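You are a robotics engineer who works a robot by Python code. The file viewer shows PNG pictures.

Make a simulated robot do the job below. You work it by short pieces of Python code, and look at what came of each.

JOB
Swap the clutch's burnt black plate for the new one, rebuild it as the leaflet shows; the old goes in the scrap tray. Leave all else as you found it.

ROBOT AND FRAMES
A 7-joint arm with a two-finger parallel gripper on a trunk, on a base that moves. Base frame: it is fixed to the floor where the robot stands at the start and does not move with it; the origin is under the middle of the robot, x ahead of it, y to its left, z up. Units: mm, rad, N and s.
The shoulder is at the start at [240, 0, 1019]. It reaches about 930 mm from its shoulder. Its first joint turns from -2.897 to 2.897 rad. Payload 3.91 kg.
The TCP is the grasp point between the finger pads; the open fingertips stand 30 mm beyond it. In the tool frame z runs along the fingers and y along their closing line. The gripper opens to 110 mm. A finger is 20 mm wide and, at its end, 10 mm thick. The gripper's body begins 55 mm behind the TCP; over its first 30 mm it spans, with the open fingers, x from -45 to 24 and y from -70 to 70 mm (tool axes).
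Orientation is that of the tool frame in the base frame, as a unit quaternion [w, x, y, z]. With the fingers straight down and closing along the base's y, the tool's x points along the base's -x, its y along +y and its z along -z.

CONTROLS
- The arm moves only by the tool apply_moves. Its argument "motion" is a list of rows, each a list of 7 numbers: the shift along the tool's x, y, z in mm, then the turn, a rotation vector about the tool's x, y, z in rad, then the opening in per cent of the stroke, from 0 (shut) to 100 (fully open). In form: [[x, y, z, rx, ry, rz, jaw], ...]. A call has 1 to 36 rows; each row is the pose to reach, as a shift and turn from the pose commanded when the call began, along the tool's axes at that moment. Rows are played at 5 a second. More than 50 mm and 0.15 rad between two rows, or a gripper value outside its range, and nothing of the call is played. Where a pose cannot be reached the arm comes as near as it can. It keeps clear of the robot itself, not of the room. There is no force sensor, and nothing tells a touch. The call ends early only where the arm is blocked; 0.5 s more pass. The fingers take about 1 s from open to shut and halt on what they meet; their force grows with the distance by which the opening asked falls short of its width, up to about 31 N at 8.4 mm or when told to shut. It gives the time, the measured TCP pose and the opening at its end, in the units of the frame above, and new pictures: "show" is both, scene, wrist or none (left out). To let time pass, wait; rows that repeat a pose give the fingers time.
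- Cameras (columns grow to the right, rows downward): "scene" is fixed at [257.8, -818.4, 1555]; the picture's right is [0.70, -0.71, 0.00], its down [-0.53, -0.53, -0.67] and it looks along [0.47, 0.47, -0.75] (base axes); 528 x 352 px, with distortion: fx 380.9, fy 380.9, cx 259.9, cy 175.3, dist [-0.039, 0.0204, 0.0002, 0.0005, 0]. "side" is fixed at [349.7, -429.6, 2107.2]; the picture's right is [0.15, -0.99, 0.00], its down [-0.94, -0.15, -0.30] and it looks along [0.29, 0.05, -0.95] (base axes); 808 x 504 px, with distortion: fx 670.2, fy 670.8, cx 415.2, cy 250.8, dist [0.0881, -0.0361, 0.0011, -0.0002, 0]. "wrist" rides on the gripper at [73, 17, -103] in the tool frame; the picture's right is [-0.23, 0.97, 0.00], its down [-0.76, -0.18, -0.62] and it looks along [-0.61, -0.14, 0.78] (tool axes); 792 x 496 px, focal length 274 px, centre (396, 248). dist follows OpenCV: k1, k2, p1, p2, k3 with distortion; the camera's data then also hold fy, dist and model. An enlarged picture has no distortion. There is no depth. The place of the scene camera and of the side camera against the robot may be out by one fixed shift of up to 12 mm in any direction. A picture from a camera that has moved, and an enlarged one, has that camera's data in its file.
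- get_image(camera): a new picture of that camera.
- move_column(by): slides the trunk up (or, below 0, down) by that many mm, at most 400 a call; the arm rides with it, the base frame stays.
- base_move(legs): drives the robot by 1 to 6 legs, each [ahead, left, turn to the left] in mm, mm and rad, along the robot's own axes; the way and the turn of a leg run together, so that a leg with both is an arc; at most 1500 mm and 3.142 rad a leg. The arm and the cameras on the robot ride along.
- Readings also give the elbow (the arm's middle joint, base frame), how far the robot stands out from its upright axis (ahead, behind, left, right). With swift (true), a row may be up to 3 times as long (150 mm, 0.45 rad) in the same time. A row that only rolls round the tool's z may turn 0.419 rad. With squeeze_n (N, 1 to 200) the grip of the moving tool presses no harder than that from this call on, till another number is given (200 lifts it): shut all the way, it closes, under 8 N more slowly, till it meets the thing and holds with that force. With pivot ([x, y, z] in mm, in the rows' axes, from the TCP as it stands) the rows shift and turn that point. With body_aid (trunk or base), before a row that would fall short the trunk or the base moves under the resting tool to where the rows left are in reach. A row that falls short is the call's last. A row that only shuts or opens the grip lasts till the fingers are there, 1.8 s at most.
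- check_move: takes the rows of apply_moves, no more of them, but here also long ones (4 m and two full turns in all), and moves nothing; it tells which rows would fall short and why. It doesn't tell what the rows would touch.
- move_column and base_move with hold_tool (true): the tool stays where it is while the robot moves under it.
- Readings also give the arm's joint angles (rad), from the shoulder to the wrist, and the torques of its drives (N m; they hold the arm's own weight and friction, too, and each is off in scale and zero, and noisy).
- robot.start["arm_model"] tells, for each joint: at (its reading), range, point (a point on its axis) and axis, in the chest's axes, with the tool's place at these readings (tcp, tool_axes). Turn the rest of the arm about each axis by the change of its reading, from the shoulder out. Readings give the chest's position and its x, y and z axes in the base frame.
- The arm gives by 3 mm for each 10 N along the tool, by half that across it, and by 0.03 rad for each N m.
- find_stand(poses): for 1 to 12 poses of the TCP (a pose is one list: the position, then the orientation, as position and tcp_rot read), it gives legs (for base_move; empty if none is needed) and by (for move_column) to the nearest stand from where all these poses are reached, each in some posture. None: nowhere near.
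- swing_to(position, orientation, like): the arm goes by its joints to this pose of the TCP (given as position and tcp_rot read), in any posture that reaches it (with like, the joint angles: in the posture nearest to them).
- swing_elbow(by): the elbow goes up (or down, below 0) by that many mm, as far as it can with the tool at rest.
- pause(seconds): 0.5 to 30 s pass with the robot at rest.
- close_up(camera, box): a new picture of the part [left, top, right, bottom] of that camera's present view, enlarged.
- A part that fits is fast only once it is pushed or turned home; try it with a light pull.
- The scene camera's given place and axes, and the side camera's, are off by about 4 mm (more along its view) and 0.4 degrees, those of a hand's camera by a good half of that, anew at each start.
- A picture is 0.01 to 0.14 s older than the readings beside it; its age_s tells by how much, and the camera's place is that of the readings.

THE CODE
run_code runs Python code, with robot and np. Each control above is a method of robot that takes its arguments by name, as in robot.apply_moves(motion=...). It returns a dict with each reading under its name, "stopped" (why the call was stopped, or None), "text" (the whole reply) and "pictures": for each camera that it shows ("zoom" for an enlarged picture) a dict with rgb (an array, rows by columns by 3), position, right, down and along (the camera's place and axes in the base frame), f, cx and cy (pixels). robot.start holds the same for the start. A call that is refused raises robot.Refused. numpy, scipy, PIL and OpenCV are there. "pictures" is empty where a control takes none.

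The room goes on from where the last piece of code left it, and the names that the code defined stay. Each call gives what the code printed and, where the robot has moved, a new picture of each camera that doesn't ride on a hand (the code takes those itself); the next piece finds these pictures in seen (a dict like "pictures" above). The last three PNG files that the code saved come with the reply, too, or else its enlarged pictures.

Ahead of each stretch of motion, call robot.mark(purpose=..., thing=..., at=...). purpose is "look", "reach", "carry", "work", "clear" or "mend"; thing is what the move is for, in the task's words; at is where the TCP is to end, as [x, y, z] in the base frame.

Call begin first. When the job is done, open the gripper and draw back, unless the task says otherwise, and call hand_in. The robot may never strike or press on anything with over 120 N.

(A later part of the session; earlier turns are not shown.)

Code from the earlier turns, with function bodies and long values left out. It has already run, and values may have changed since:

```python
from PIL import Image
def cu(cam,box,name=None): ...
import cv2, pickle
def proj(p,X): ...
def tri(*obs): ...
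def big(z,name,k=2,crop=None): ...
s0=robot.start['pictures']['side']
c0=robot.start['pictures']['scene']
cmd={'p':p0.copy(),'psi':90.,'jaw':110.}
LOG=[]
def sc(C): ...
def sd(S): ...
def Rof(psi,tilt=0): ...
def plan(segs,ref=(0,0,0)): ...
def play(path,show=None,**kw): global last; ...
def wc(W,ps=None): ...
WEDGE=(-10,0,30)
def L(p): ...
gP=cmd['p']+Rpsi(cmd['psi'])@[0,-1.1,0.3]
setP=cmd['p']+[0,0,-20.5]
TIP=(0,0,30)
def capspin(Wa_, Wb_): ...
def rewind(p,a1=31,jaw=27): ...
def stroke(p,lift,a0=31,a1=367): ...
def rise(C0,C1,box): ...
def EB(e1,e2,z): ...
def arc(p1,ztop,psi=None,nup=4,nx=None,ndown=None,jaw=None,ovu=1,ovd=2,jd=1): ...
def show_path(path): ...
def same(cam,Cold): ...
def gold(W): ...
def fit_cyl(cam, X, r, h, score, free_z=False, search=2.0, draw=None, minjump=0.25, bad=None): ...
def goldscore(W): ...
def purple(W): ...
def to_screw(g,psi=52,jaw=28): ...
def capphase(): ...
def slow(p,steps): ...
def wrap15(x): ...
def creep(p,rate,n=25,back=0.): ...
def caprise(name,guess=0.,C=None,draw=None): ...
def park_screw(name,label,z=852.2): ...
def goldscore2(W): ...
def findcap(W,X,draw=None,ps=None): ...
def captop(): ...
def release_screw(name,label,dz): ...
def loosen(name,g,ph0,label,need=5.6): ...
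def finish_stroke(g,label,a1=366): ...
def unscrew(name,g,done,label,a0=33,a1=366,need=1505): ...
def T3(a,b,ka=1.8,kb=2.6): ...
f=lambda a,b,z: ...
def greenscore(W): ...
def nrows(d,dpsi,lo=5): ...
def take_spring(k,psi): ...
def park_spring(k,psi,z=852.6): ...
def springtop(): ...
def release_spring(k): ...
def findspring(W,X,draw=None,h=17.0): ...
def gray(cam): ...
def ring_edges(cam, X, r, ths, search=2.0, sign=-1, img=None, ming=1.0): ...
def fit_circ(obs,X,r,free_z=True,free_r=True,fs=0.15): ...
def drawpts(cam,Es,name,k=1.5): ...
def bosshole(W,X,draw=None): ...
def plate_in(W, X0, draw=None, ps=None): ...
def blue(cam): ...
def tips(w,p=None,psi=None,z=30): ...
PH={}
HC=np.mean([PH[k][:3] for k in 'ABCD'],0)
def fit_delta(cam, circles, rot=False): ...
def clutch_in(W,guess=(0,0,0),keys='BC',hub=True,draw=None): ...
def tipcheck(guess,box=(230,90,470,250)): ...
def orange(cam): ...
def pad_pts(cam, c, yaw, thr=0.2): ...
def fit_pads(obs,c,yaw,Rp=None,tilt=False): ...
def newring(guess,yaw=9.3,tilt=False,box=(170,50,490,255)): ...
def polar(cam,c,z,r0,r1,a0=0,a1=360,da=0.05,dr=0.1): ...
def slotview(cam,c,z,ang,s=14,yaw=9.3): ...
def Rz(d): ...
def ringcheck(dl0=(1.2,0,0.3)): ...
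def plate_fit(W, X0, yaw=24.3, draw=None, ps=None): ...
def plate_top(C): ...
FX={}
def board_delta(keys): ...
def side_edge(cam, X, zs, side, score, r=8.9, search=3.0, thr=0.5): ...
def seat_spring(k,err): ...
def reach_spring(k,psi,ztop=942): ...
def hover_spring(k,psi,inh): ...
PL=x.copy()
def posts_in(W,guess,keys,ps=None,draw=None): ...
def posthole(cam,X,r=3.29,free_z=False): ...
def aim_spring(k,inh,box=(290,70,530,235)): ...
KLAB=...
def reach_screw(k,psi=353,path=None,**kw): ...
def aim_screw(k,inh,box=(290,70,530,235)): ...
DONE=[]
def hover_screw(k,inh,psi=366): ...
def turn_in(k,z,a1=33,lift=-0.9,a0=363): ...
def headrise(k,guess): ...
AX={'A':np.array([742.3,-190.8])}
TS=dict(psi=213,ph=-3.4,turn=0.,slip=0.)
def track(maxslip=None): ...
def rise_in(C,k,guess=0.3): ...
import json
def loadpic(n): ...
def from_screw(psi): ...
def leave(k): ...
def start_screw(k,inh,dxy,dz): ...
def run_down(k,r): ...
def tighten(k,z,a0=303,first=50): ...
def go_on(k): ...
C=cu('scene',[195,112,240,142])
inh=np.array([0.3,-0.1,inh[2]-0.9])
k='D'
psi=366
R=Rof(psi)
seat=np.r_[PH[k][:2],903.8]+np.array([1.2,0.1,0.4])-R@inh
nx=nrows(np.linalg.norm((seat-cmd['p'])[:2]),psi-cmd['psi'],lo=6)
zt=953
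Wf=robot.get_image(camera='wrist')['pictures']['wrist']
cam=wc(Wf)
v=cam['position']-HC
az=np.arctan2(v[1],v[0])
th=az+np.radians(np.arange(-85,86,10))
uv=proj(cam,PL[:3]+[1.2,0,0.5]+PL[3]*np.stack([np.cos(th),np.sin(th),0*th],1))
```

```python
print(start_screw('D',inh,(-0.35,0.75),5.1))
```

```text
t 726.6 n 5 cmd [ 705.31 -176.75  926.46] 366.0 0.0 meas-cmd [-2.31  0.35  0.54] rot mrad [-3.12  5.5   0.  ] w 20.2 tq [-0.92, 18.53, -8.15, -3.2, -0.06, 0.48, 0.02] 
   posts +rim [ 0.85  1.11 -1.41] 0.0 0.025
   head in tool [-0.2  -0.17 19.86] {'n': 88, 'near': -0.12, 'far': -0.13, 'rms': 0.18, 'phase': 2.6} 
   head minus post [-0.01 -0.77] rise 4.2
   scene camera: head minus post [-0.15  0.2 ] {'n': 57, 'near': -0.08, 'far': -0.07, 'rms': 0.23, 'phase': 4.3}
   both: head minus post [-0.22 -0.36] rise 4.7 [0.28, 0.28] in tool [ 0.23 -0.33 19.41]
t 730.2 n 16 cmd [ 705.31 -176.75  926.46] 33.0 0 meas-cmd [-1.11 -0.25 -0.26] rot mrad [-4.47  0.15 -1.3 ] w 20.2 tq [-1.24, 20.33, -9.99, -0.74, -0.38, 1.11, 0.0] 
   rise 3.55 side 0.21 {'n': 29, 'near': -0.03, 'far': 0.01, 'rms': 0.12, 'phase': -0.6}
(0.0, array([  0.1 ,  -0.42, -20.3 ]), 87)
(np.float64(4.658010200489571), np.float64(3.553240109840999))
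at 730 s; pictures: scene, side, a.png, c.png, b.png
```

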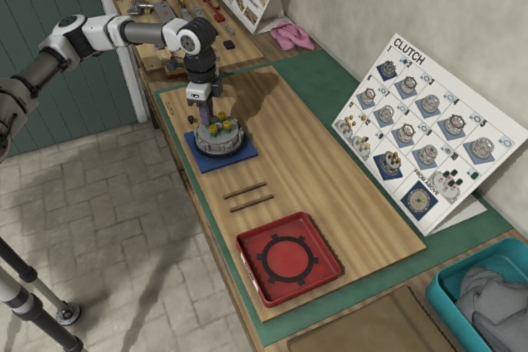

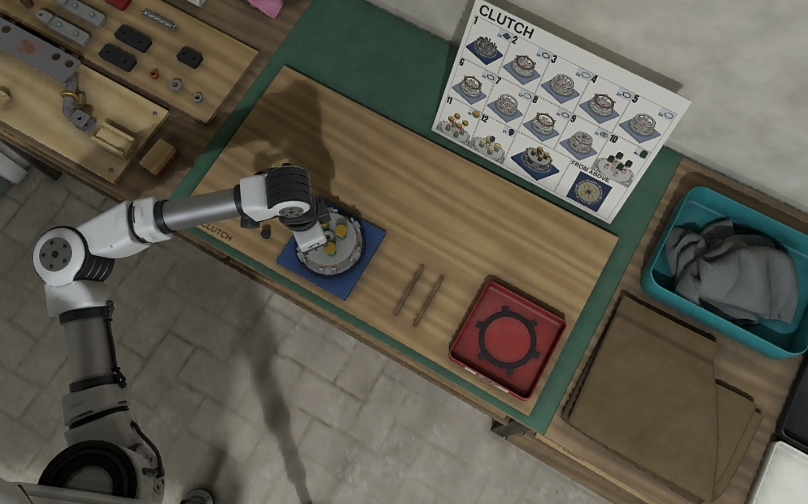

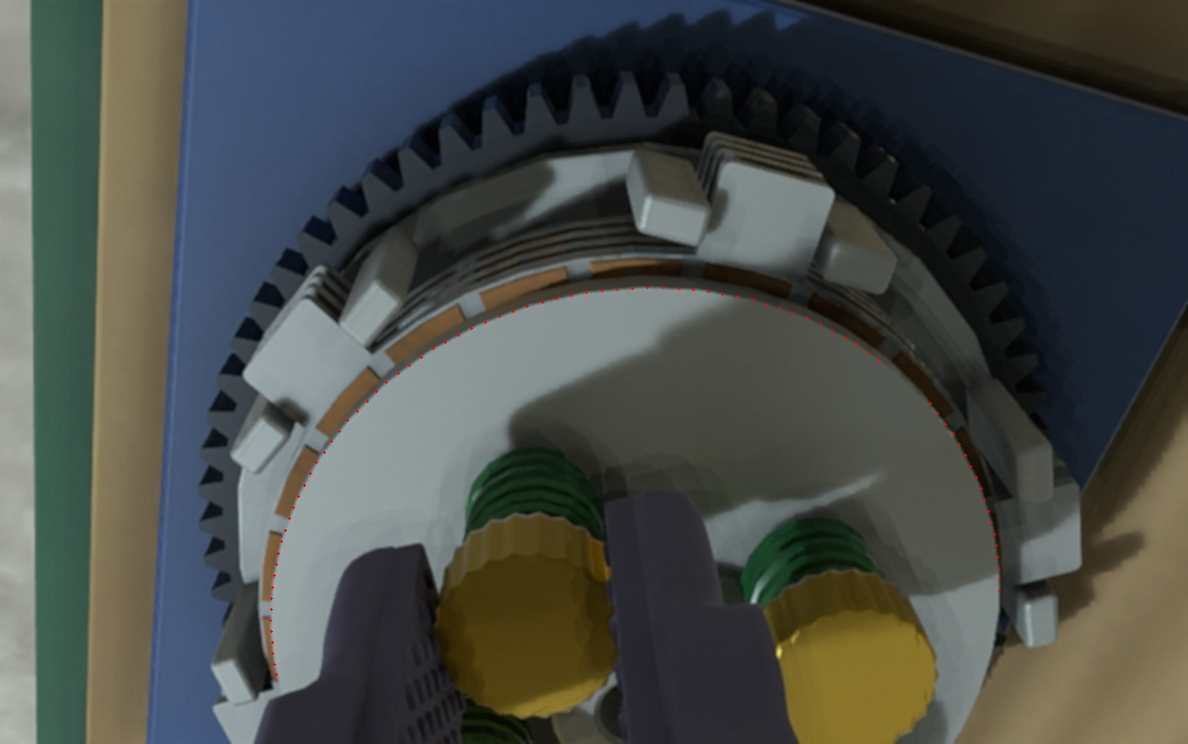

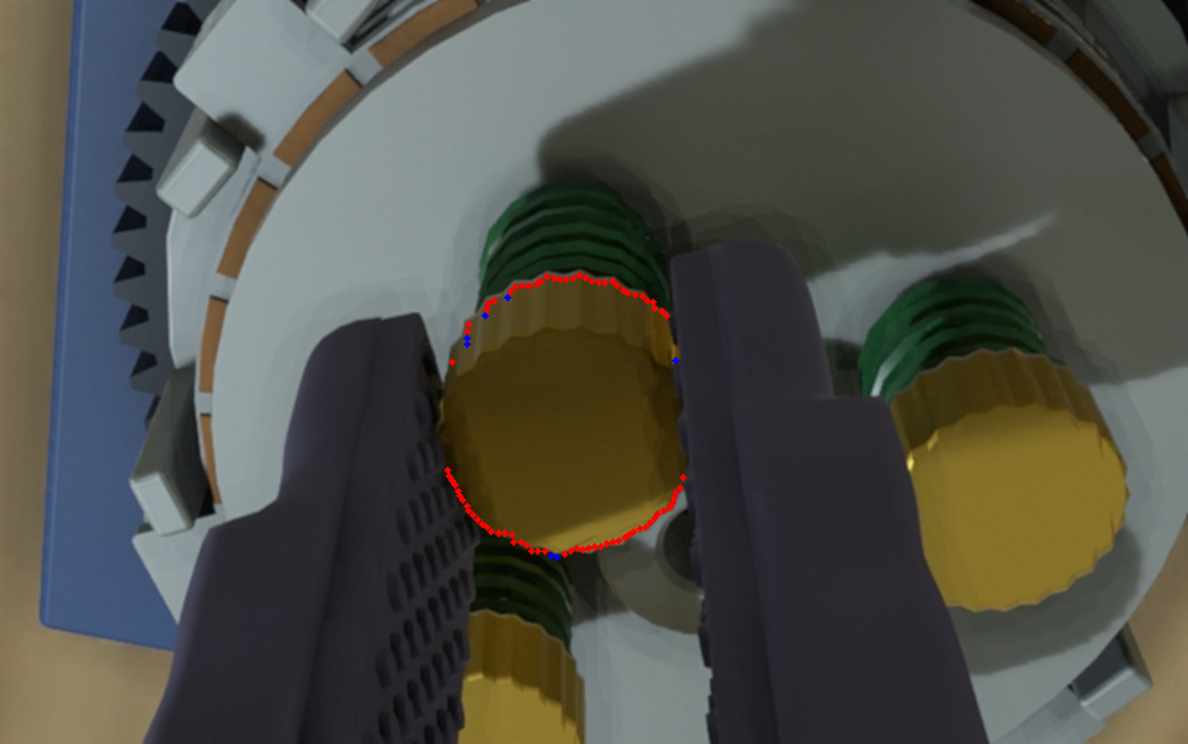

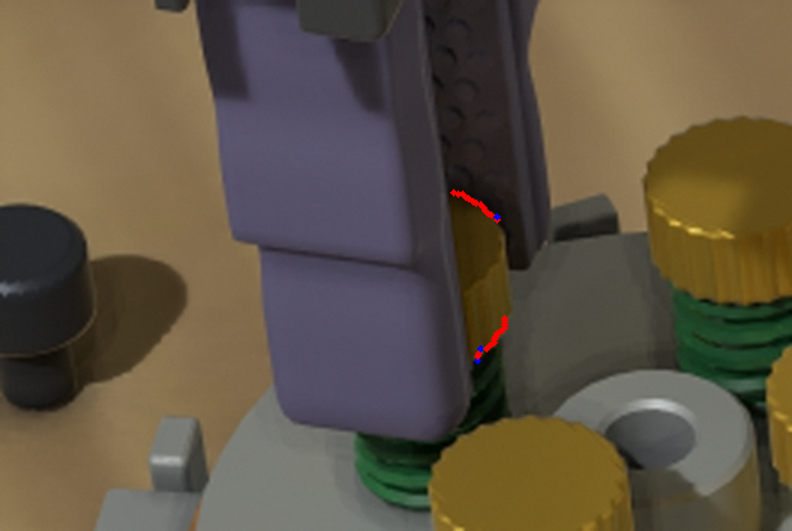

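```python
AX['D']=np.array([705.2,-177.0])
robot.mark(purpose='work',thing=KLAB['D'],at=[705.2,-177.0,925.2])
r=run_down('D',3.45); print(r)
```

```text
t 738.4 n 34 cmd [ 705.2  -177.    926.85] 33.0 0 meas-cmd [-1.   -0.1  -0.75] rot mrad [ 0.8  -2.71 -4.02] w 20.2 tq [-1.18, 20.4, -10.3, -1.61, 0.03, 0.44, 0.02] 
   rise 2.67 side 0.20 {'n': 29, 'near': -0.05, 'far': 0.06, 'rms': 0.12, 'phase': 0.2}
(-0.1, array([ -0.06,   0.01, -20.3 ]), 89)
t 746.9 n 34 cmd [ 705.2  -177.    925.93] 33.0 0 meas-cmd [-1.5   0.6   0.17] rot mrad [ 0.    0.   -4.02] w 20.2 tq [-1.03, 20.9, -10.39, -1.17, 0.12, 0.28, 0.0] 
   rise 1.69 side 0.21 {'n': 33, 'near': -0.05, 'far': 0.0, 'rms': 0.11, 'phase': -0.1}
(-0.7, array([  0.32,  -0.55, -20.3 ]), 88)
t 755.4 n 34 cmd [ 705.2  -177.    925.02] 33.0 0 meas-cmd [-0.4   0.   -0.02] rot mrad [-2.71 -0.8  -4.02] w 20.2 tq [-0.79, 20.22, -10.41, -1.01, -0.02, 0.29, 0.08] 
   rise 0.82 side 0.19 {'n': 30, 'near': -0.04, 'far': 0.01, 'rms': 0.17, 'phase': -2.1}
(-0.9, array([ -0.03,   0.06, -20.3 ]), 87)
0.7050000000000001
at 755 s; pictures: scene, side, b.png
```

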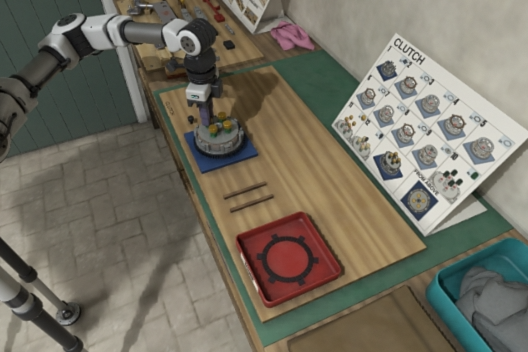

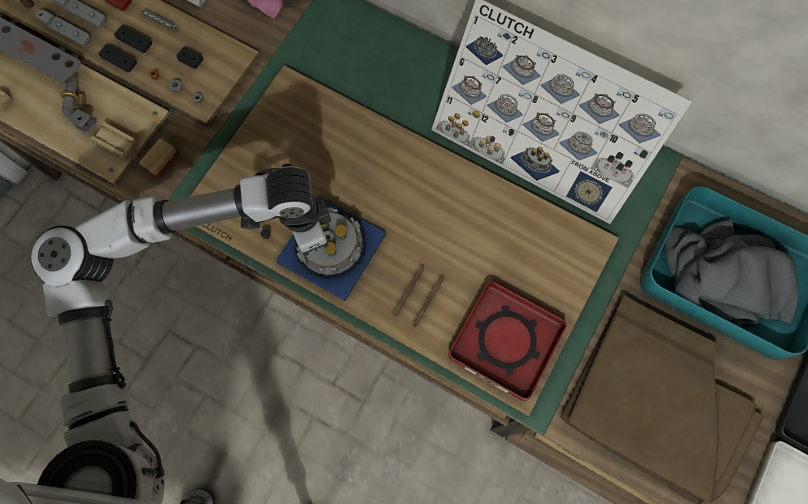

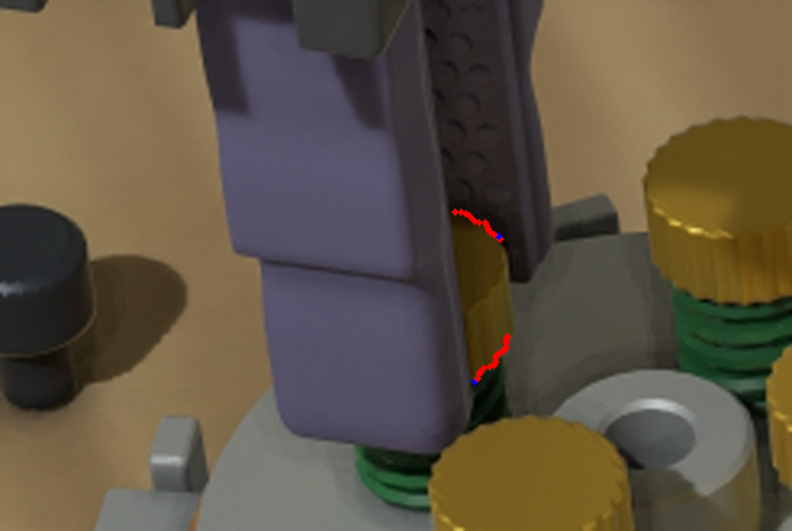

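```python
tighten('D',925.3,a0=363,first=150); print(TS, cmd)
```

```text
t 762.5 n 27 cmd [ 705.2 -177.   925. ] 213.0 0 meas-cmd [-0.4  0.1 -0.1] rot mrad [-0.8   2.71  0.45] w 20.2 tq [-0.63, 20.32, -10.74, -1.64, -0.01, 0.14, 0.13] 
   hand 213 screw turn 149.7 slip 0.3 (+0.3) tq7 0.13 w 20.2
t 763.8 n 5 cmd [ 705.2 -177.   925. ] 193.0 0 meas-cmd [-0.4  0.1 -0.2] rot mrad [1.25 1.57 2.86] w 20.2 tq [-0.61, 20.1, -10.36, -1.37, -0.02, 0.27, 0.21] 
   hand 193 screw turn 170.4 slip -0.4 (+-0.7) tq7 0.21 w 20.2
t 765.2 n 5 cmd [ 705.2 -177.   925. ] 173.0 0 meas-cmd [-0.4  0.1 -0.2] rot mrad [ 1.5   1.33 -0.99] w 20.2 tq [-2.2, 21.07, -10.67, -2.1, 0.68, 0.25, 0.29] 
   hand 173 screw turn 190.3 slip -0.3 (+0.1) tq7 0.29 w 20.2
t 766.9 n 8 cmd [ 705.2 -177.   925. ] 163.0 0 meas-cmd [-0.4  0.1 -0.3] rot mrad [ 0.42  2.8  10.11] w 20.2 tq [-0.32, 20.93, -10.13, -1.05, -0.01, 0.26, 0.27] 
   hand 163 screw turn 200.4 slip -0.4 (+-0.1) tq7 0.27 w 20.2
t 768.8 n 8 cmd [ 705.2 -177.   925. ] 153.0 0 meas-cmd [-0.4  0.1 -0.3] rot mrad [ 1.71  1.04 10.43] w 20.2 tq [-0.13, 20.27, -10.48, -1.47, -0.31, 0.25, 0.32] 
   hand 153 screw turn 210.2 slip -0.2 (+0.2) tq7 0.32 w 20.2
t 770.7 n 8 cmd [ 705.2 -177.   925. ] 143.0 0 meas-cmd [-0.4  0.1 -0.3] rot mrad [1.79 0.89 6.74] w 20.2 tq [-0.52, 20.67, -10.23, -1.13, 0.07, 0.16, 0.28] 
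   hand 143 screw turn 219.4 slip 0.6 (+0.8) tq7 0.28 w 20.2
t 772.5 n 8 cmd [ 705.2 -177.   925. ] 133.0 0 meas-cmd [-0.4  0.1 -0.3] rot mrad [ 1.86  0.73 13.86] w 20.2 tq [-0.69, 20.44, -10.4, -1.09, 0.0, 0.16, 0.42] 
   hand 133 screw turn 229.2 slip 0.8 (+0.2) tq7 0.42 w 20.2
t 774.4 n 8 cmd [ 705.2 -177.   925. ] 123.0 0 meas-cmd [-0.4  0.1 -0.4] rot mrad [1.92 0.57 8.1 ] w 20.2 tq [0.05, 20.97, -10.1, -1.51, -0.16, 0.42, 0.39] 
   hand 123 screw turn 238.9 slip 1.1 (+0.3) tq7 0.39 w 20.2
t 776.2 n 8 cmd [ 705.2 -177.   925. ] 113.0 0 meas-cmd [-0.3  0.1 -0.4] rot mrad [ 0.   0.  11.4] w 20.2 tq [-0.8, 20.27, -10.82, -0.79, 0.09, -0.15, 0.44] 
   hand 113 screw turn 248.5 slip 1.5 (+0.4) tq7 0.44 w 20.2
t 778.4 n 8 cmd [ 705.2 -177.   925. ] 103.0 0 meas-cmd [-0.4  0.1 -0.4] rot mrad [1.99 0.23 9.66] w 20.2 tq [-0.53, 22.27, -11.43, -1.1, 0.11, 0.11, 0.33] 
   hand 103 screw turn 258.1 slip 1.9 (+0.4) tq7 0.33 w 20.2
t 780.4 n 8 cmd [ 705.2 -177.   925. ] 93.0 0 meas-cmd [ 0.1 -0.3 -0.6] rot mrad [-2.   -0.05  5.62] w 20.7 tq [-0.82, 21.55, -11.8, -0.89, -0.01, 0.08, 0.34] 
   hand 93 screw turn 260.2 slip 9.8 (+7.9) tq7 0.34 w 20.7
{'psi': 93.0, 'ph': -6.2, 'turn': np.float64(260.20000000000005), 'slip': np.float64(9.80000000000001)} {'p': array([ 705.2, -177. ,  925. ]), 'psi': 93.0, 'jaw': 0, 'tilt': 0}
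at 780 s; pictures: scene, side, 897_zoom.png, 899_zoom.png, 901_zoom.png
```

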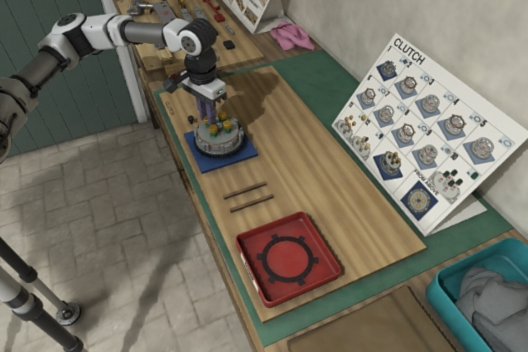

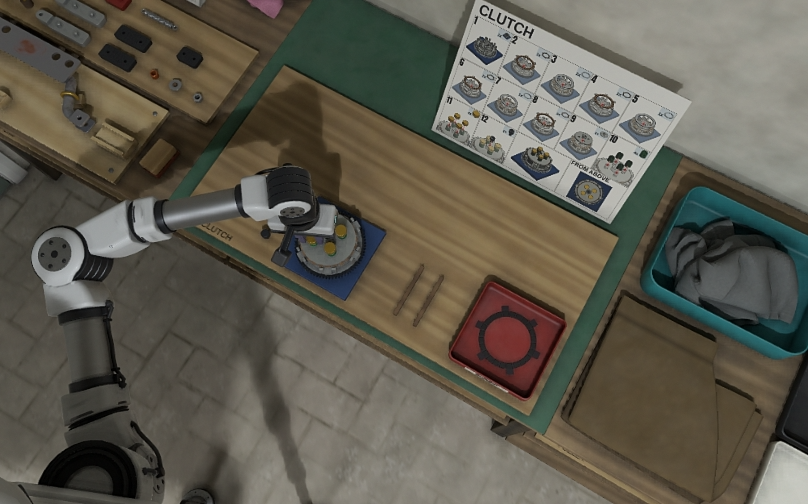

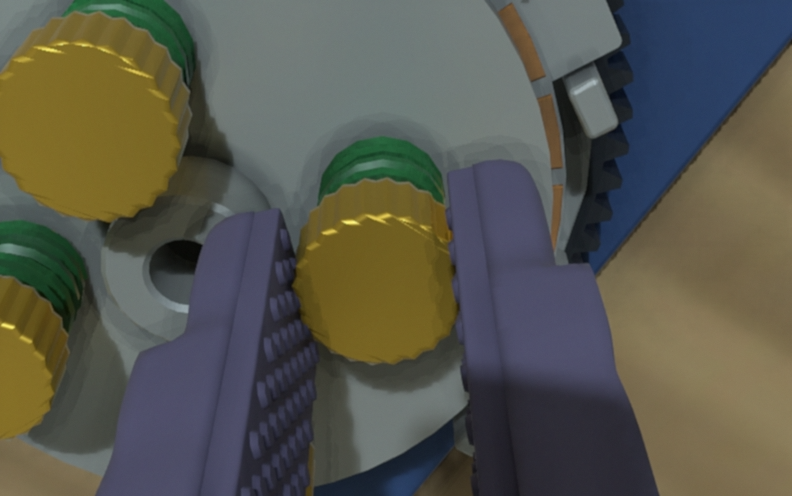

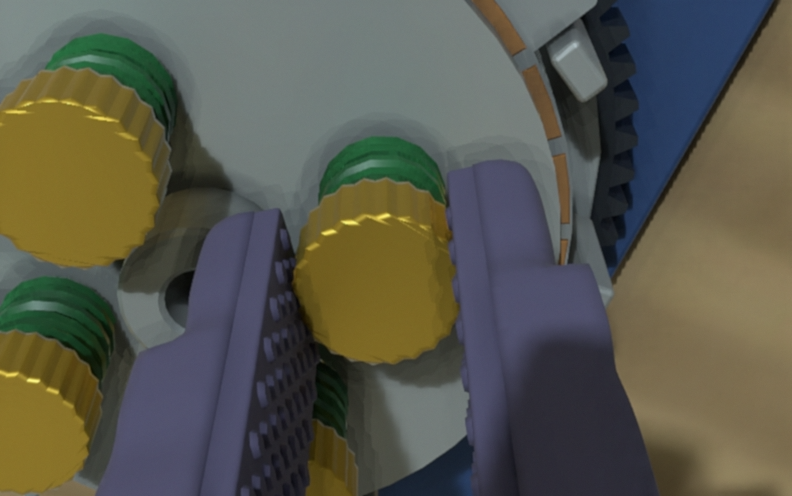

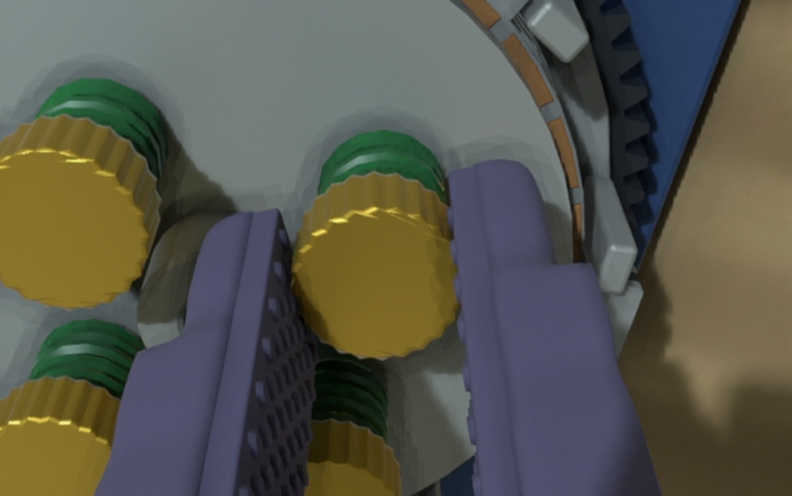

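```python
print(WEDGE,TIP,gP,setP,FX.keys())
c=proj(sc(c0),np.array([719.4,-70.5,826]))[0]; C=cu('scene',[int(c[0]-15),int(c[1]-10),int(c[0]+15),int(c[1]+10)]); big(C,'a.png',1.5)
c=proj(sd(s0),np.array([719.4,-70.5,826]))[0]; S=cu('side',[int(c[0]-24),int(c[1]-15),int(c[0]+24),int(c[1]+15)]); big(S,'b.png',1.0)
```

```text
(-10, 0, 30) (0, 0, 30) [ 722.07 -189.49  923.9 ] [724.19 -56.65 863.4 ] dict_keys(['sA', 'sB', 'sC', 'sD', 'gA', 'gB', 'gC'])
at 780 s; pictures: a.png, b.png
```

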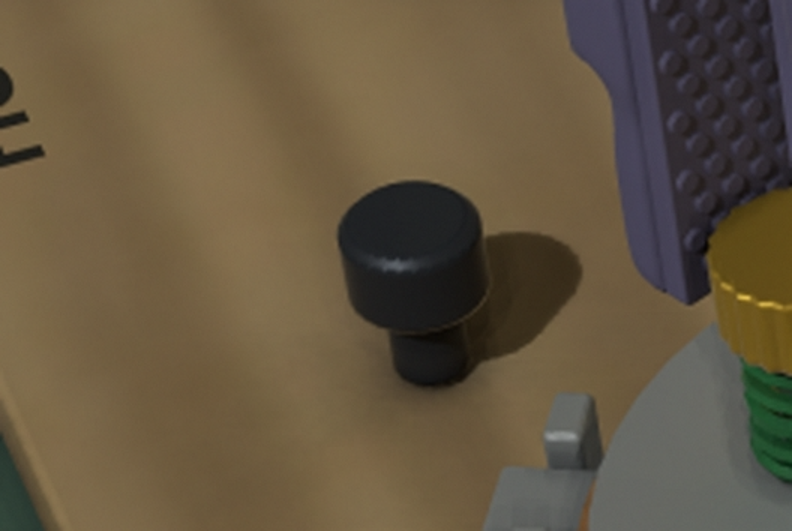

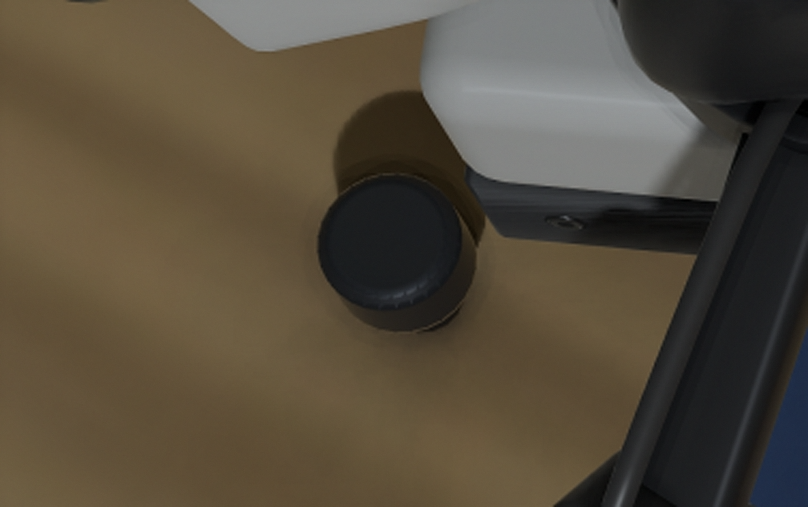

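```python
def darkscore(P):
    im=P['rgb'].astype(np.float32); s=(im[...,2]-im[...,0])/(im.sum(2)+30)   # bluish-black against brown wood
    return np.clip((s+0.14)/0.14,0,1).astype(np.float32)
X0=np.array([719.4,-70.5,836.])
Xa,ia=fit_cyl(sc(C),X0,8.7,9.4,darkscore(C),draw='a.png',search=2.5); print(Xa,ia)
Xb,ib=fit_cyl(sd(S),X0,8.8,9.4,darkscore(S),draw='b.png',search=2.5); print(Xb,ib)
T,e=tri((sc(C),*proj(sc(C),Xa)[0]),(sd(S),*proj(sd(S),Xb)[0])); print(T,e)
for c_,r_ in LOG[:14]: print(r_['time_s'],c_, r_['position'], r_['gripper_width'], r_['joint angles'], r_['joint torques'])
print(Rof(159.3,45))
```

```text
[719.67 -71.23 836.  ] {'n': 98, 'near': -0.21, 'far': -0.22, 'rms': 0.22, 'phase': 3.2}
[719.32 -70.65 836.  ] {'n': 84, 'near': -0.25, 'far': -0.13, 'rms': 0.17, 'phase': 6.2}
[719.7  -70.69 835.51] [0.25, 0.25]
2.8 {'p': array([ 690.32, -213.91,  967.94]), 'psi': np.float64(114.0), 'jaw': 38} [689.6, -212.8, 968.6] 37.8 [-0.447, 1.787, 1.358, 1.724, 1.318, 1.744, 1.403] [-0.85, 20.48, -9.97, -1.91, -0.02, 0.08, 0.03]
4.1 {'p': array([ 691.39, -214.17,  922.79]), 'psi': np.float64(114.0), 'jaw': 38} [691.2, -213.3, 923.4] 37.8 [-0.456, 1.731, 1.422, 1.766, 1.382, 1.684, 1.391] [-1.14, 20.65, -10.33, -1.34, -0.05, 0.08, 0.04]
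4.9 {'p': array([ 691.39, -214.17,  922.79]), 'psi': 114, 'jaw': 0} [691.1, -212.8, 923.5] 20.1 [-0.456, 1.731, 1.422, 1.766, 1.382, 1.684, 1.393] [-0.29, 21.01, -10.41, -1.56, 0.01, -0.33, 0.0]
5.4 {'p': array([ 691.39, -214.17,  926.79]), 'psi': 114, 'jaw': 0} [691.1, -212.8, 923.5] 20.1 [-0.457, 1.733, 1.422, 1.768, 1.381, 1.686, 1.391] [-1.05, 23.98, -13.82, -2.04, -0.1, 0.04, -0.01]
6.9 {'p': array([ 691.39, -214.17,  924.79]), 'psi': np.float64(150.0), 'jaw': 0} [690.1, -214.1, 924.3] 20.2 [-0.461, 1.773, 1.454, 1.766, 1.346, 1.644, 0.784] [-1.35, 21.41, -10.32, -2.29, -0.15, 0.09, -0.4]
7.8 {'p': array([ 690.79, -214.47,  931.79]), 'psi': 149.1, 'jaw': 0} [690.1, -214.1, 924.4] 20.2 [-0.463, 1.777, 1.452, 1.768, 1.344, 1.646, 0.784] [-0.98, 27.83, -18.27, -4.91, 0.26, 0.18, -0.01]
8.6 {'p': array([ 690.79, -214.47,  935.29]), 'psi': 149.1, 'jaw': 0} [691.7, -213.6, 924.9] 20.4 [-0.461, 1.777, 1.45, 1.765, 1.339, 1.649, 0.785] [-1.63, 30.32, -21.31, -5.64, 0.4, 0.1, -0.11]
10.6 {'p': array([ 691.39, -214.17,  921.79]), 'psi': np.float64(124.0), 'jaw': 0} [691.4, -213.3, 924.5] 20.4 [-0.461, 1.749, 1.433, 1.768, 1.368, 1.667, 1.206] [-0.22, 19.54, -10.16, -2.75, 0.87, -0.99, 0.31]
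11.9 {'p': array([ 691.39, -214.17,  919.79]), 'psi': np.float64(144.0), 'jaw': 0} [690.5, -213.1, 924.1] 20.2 [-0.466, 1.77, 1.45, 1.77, 1.354, 1.644, 0.885] [0.19, 19.54, -8.47, -1.76, 0.29, -0.47, -0.19]
12.9 {'p': array([ 691.39, -214.17,  921.79]), 'psi': np.float64(157.0), 'jaw': 0} [690.1, -213.5, 923.8] 20.6 [-0.466, 1.785, 1.464, 1.77, 1.34, 1.628, 0.66] [-0.78, 19.14, -9.6, -2.7, 0.13, -0.6, -0.35]
16.1 {'p': array([ 721.94, -189.1 ,  934.2 ]), 'psi': np.float64(159.2873509983915), 'jaw': 23, 'tilt': np.float64(45.0)} [721.7, -189.2, 932.8] 23.1 [-0.681, 1.4, 1.251, 1.653, 1.073, 1.442, 0.939] [-0.31, 22.19, -10.38, 1.25, -0.8, -0.34, 0.01]
17.3 {'p': array([ 721.04, -189.1 ,  924.2 ]), 'psi': np.float64(159.2873509983915), 'jaw': 23, 'tilt': np.float64(45.0)} [719.7, -188.3, 925.8] 23.1 [-0.689, 1.386, 1.265, 1.667, 1.086, 1.433, 0.944] [-0.93, 21.09, -10.1, 1.92, -0.79, -0.49, -0.04]
18.0 {'p': array([ 722.07, -189.49,  923.9 ]), 'psi': np.float64(159.2873509983915), 'jaw': 0, 'tilt': np.float64(45.0)} [721.1, -190.0, 924.6] 16.3 [-0.686, 1.386, 1.265, 1.663, 1.086, 1.435, 0.944] [-0.54, 21.84, -10.12, 1.6, -0.8, -0.41, 0.01]
18.7 {'p': array([ 722.07, -189.49,  927.9 ]), 'psi': np.float64(159.2873509983915), 'jaw': 0, 'tilt': np.float64(45.0)} [721.2, -189.0, 928.7] 16.2 [-0.684, 1.391, 1.26, 1.66, 1.082, 1.436, 0.941] [-0.96, 21.49, -10.63, 1.95, -0.87, -0.68, -0.01]
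[[-0.25 -0.94 -0.25]
 [-0.66  0.35 -0.66]
 [ 0.71  0.   -0.71]]
at 780 s; pictures: a.png, b.png
```

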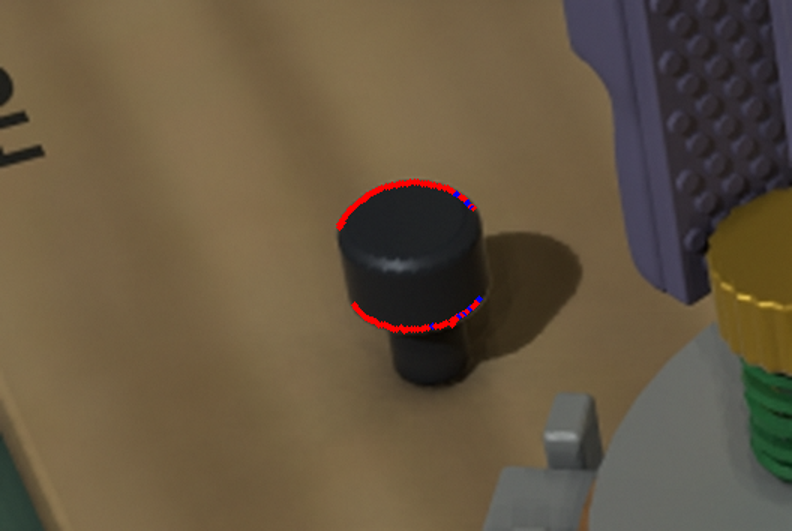

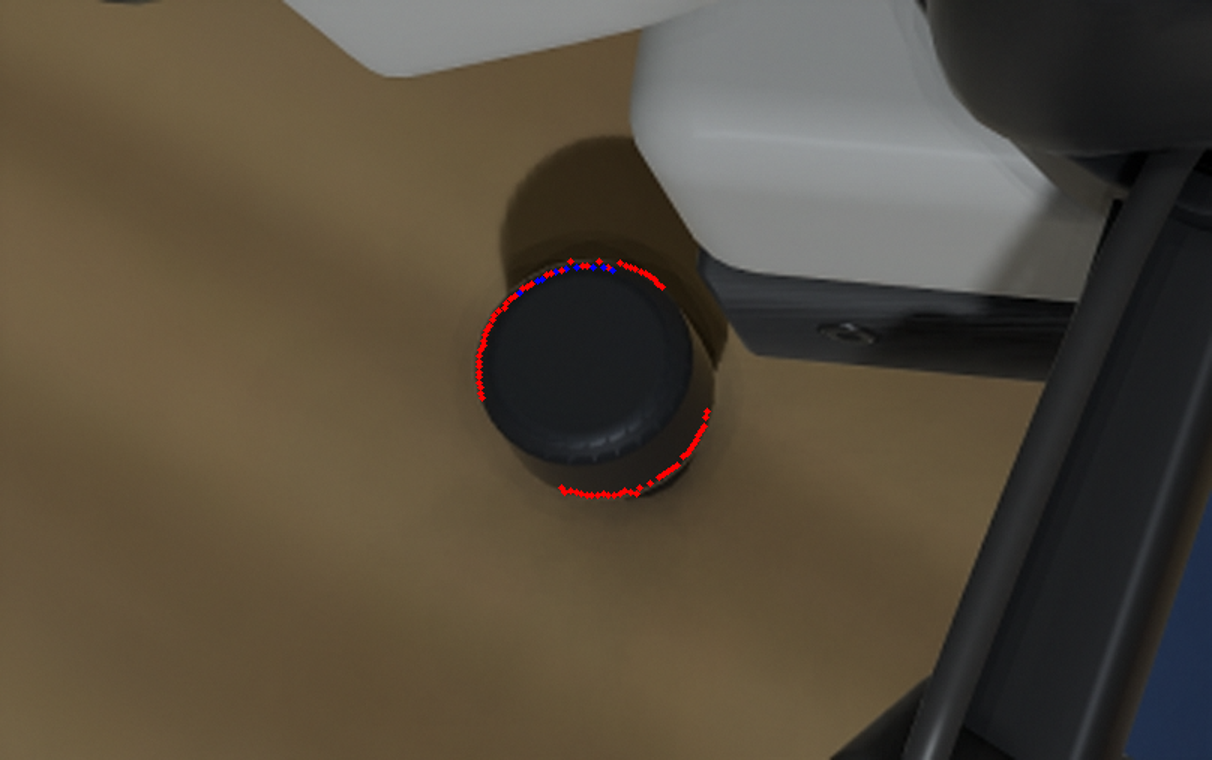

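```python
for c_,r_ in LOG[13:20]: print(r_['time_s'],c_, r_['position'], r_['gripper_width'], r_['joint angles'], r_['joint torques'])
import glob, os
fs=sorted(glob.glob('*_zoom.png'),key=lambda s:int(s.split('_')[0])); print(len(fs),fs[:60])
for f in fs[:70]:
    n=int(f.split('_')[0])
    try:
        P=loadpic(n); print(n,np.round(P['position']),np.round(P['along'],2),round(P['f']))
    except Exception as e: print(n,e)
```

```text
18.7 {'p': array([ 722.07, -189.49,  927.9 ]), 'psi': np.float64(159.2873509983915), 'jaw': 0, 'tilt': np.float64(45.0)} [721.2, -189.0, 928.7] 16.2 [-0.684, 1.391, 1.26, 1.66, 1.082, 1.436, 0.941] [-0.96, 21.49, -10.63, 1.95, -0.87, -0.68, -0.01]
22.3 {'p': array([724.19, -56.65, 883.9 ]), 'psi': np.float64(159.2873509983915), 'jaw': 0, 'tilt': np.float64(45.0)} [724.3, -56.3, 883.0] 16.2 [-0.923, 1.288, 1.271, 1.648, 1.096, 1.602, 1.157] [-0.1, 20.86, -9.63, 2.15, -0.87, -0.4, 0.06]
23.7 {'p': array([724.19, -56.65, 863.4 ]), 'psi': np.float64(159.2873509983915), 'jaw': 0, 'tilt': np.float64(45.0)} [724.1, -55.9, 863.0] 16.2 [-0.929, 1.26, 1.297, 1.646, 1.122, 1.588, 1.18] [-0.78, 20.95, -9.87, 2.47, -0.94, -0.24, 0.05]
24.5 {'p': array([724.19, -56.65, 863.4 ]), 'psi': np.float64(159.2873509983915), 'jaw': 29, 'tilt': np.float64(45.0)} [724.1, -55.8, 863.0] 29.6 [-0.929, 1.26, 1.297, 1.644, 1.122, 1.588, 1.18] [-0.71, 21.4, -9.95, 2.82, -0.93, -0.19, 0.01]
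28.0 {'p': array([ 690.87, -214.05,  945.85]), 'psi': np.float64(114.0), 'jaw': 29, 'tilt': np.float64(0.0)} [692.0, -213.6, 946.7] 29.6 [-0.449, 1.756, 1.381, 1.74, 1.347, 1.723, 1.396] [-0.46, 20.33, -10.18, -2.03, -0.1, 0.13, 0.07]
29.8 {'p': array([ 691.17, -213.65,  923.35]), 'psi': np.float64(114.0), 'jaw': 0, 'tilt': np.float64(0.0)} [690.1, -213.2, 923.0] 20.1 [-0.456, 1.731, 1.414, 1.766, 1.382, 1.693, 1.386] [-1.23, 20.39, -10.05, -1.13, -0.16, 0.46, 0.0]
32.0 {'p': array([ 691.17, -213.65,  923.85]), 'psi': np.float64(151.0), 'jaw': 0, 'tilt': np.float64(0.0)} [689.9, -213.7, 923.1] 20.2 [-0.459, 1.773, 1.447, 1.766, 1.347, 1.653, 0.756] [-1.18, 23.2, -12.74, -2.74, -0.01, 0.15, -0.36]
0 []
at 780 s; pictures: none, as the robot has not moved
```

```python
fs=sorted(glob.glob('pics/*_zoom.json'),key=lambda s:int(os.path.basename(s).split('_')[0]))
for f in fs[:70]:
    n=int(os.path.basename(f).split('_')[0])
    P=json.load(open(f)); print(n,np.round(P['position']),np.round(P['along'],2),round(P['f']),P.get('time_s'))
```

```text
2 [ 350. -430. 2107.] [ 0.29  0.05 -0.96] 1493 None
3 [ 258. -818. 1555.] [ 0.47  0.47 -0.75] 618 None
4 [ 350. -430. 2107.] [ 0.29  0.05 -0.96] 2269 None
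5 [ 350. -430. 2107.] [ 0.29  0.05 -0.96] 3817 None
6 [ 350. -430. 2107.] [ 0.29  0.05 -0.96] 3599 None
7 [ 350. -430. 2107.] [ 0.29  0.05 -0.96] 2734 None
8 [ 350. -430. 2107.] [ 0.29  0.05 -0.96] 3238 None
9 [ 258. -818. 1555.] [ 0.47  0.47 -0.75] 1793 None
10 [ 258. -818. 1555.] [ 0.47  0.47 -0.75] 2230 None
11 [ 350. -430. 2107.] [ 0.29  0.05 -0.96] 4878 None
12 [ 350. -430. 2107.] [ 0.29  0.05 -0.96] 3596 None
14 [ 350. -430. 2107.] [ 0.29  0.05 -0.96] 3238 None
15 [ 258. -818. 1555.] [ 0.47  0.47 -0.75] 1793 None
16 [ 350. -430. 2107.] [ 0.29  0.05 -0.96] 4015 None
17 [ 258. -818. 1555.] [ 0.47  0.47 -0.75] 2230 None
18 [ 350. -430. 2107.] [ 0.29  0.05 -0.96] 8613 None
19 [ 350. -430. 2107.] [ 0.29  0.05 -0.96] 5247 None
20 [ 358. -352. 1202.] [ 0.61 -0.14 -0.78] 1431 None
21 [ 258. -818. 1555.] [ 0.47  0.47 -0.75] 1488 None
22 [ 358. -352. 1202.] [ 0.61 -0.14 -0.78] 557 None
27 [ 618. -228. 1072.] [ 0.61  0.12 -0.78] 800 None
28 [ 258. -818. 1555.] [ 0.47  0.47 -0.75] 1492 None
31 [ 618. -228. 1027.] [ 0.61  0.12 -0.78] 1133 None
32 [ 258. -818. 1555.] [ 0.47  0.47 -0.75] 2396 None
35 [ 618. -228. 1027.] [ 0.61  0.12 -0.78] 1133 None
37 [ 618. -228. 1027.] [ 0.61  0.12 -0.78] 1133 None
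38 [ 258. -818. 1555.] [ 0.47  0.47 -0.75] 2396 None
41 [ 639. -267. 1028.] [ 0.43  0.45 -0.78] 1133 None
42 [ 258. -818. 1555.] [ 0.47  0.47 -0.75] 2396 None
45 [ 639. -267. 1028.] [ 0.43  0.45 -0.78] 1133 None
46 [ 258. -818. 1555.] [ 0.47  0.47 -0.75] 2396 None
48 [ 350. -430. 2107.] [ 0.29  0.05 -0.96] 8544 None
49 [ 258. -818. 1555.] [ 0.47  0.47 -0.75] 2346 None
51 [ 639. -269. 1029.] [ 0.43  0.45 -0.78] 1133 None
52 [ 258. -818. 1555.] [ 0.47  0.47 -0.75] 2396 None
55 [ 621. -241. 1028.] [ 0.58  0.23 -0.78] 1133 None
56 [ 258. -818. 1555.] [ 0.47  0.47 -0.75] 2396 None
59 [ 634. -262. 1027.] [ 0.48  0.4  -0.78] 1133 None
60 [ 258. -818. 1555.] [ 0.47  0.47 -0.75] 2396 None
63 [ 645. -272. 1028.] [ 0.38  0.5  -0.78] 1133 None
64 [ 258. -818. 1555.] [ 0.47  0.47 -0.75] 2396 None
69 [ 714. -163. 1059.] [ 0.09 -0.17 -0.98] 1133 None
70 [ 258. -818. 1555.] [ 0.47  0.47 -0.75] 2505 None
71 [ 350. -430. 2107.] [ 0.29  0.05 -0.96] 4536 None
74 [ 712. -164. 1049.] [ 0.09 -0.17 -0.98] 1133 None
75 [ 258. -818. 1555.] [ 0.47  0.47 -0.75] 2505 None
76 [ 350. -430. 2107.] [ 0.29  0.05 -0.96] 4536 None
80 [ 714. -164. 1054.] [ 0.09 -0.16 -0.98] 1133 None
81 [ 258. -818. 1555.] [ 0.47  0.47 -0.75] 2505 None
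82 [ 350. -430. 2107.] [ 0.29  0.05 -0.96] 4536 None
87 [ 716.  -32. 1008.] [ 0.09 -0.16 -0.98] 1133 None
88 [ 258. -818. 1555.] [ 0.47  0.47 -0.75] 2495 None
89 [ 350. -430. 2107.] [ 0.29  0.05 -0.96] 4573 None
91 [ 350. -430. 2107.] [ 0.29  0.05 -0.96] 5228 None
92 [ 258. -818. 1555.] [ 0.47  0.47 -0.75] 2685 None
94 [717. -30. 988.] [ 0.09 -0.16 -0.98] 1133 None
95 [ 258. -818. 1555.] [ 0.47  0.47 -0.75] 2497 None
96 [ 350. -430. 2107.] [ 0.29  0.05 -0.96] 4570 None
100 [ 618. -227. 1051.] [ 0.61  0.12 -0.79] 1133 None
101 [ 258. -818. 1555.] [ 0.47  0.47 -0.75] 2502 None
105 [ 640. -270. 1026.] [ 0.42  0.46 -0.78] 1133 None
106 [ 258. -818. 1555.] [ 0.47  0.47 -0.75] 2502 None
108 [ 640. -270. 1026.] [ 0.42  0.46 -0.78] 2719 None
109 [ 258. -818. 1555.] [ 0.47  0.47 -0.75] 5584 None
111 [ 258. -818. 1555.] [ 0.47  0.47 -0.75] 5584 None
112 [ 662. -283. 1027.] [ 0.24  0.57 -0.78] 1133 None
113 [ 258. -818. 1555.] [ 0.47  0.47 -0.75] 2502 None
115 [ 662. -283. 1027.] [ 0.24  0.57 -0.78] 1699 None
118 [ 350. -430. 2107.] [ 0.29  0.05 -0.96] 10707 None
119 [ 258. -818. 1555.] [ 0.47  0.47 -0.75] 3190 None
at 780 s; pictures: none, as the robot has not moved
```

```python
def tile(ns,name,cols=2):
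    ims=[cv2.resize(loadpic(n)['rgb'],(792,510)) for n in ns]
    rows=[np.hstack(ims[i:i+cols]) for i in range(0,len(ims),cols)]
    Image.fromarray(np.vstack(rows)).save(name)
tile([69,70,74,75],'a.png'); tile([80,81,87,88],'b.png'); tile([94,95,92,82],'c.png')
```

```text
at 780 s; pictures: a.png, b.png, c.png
```

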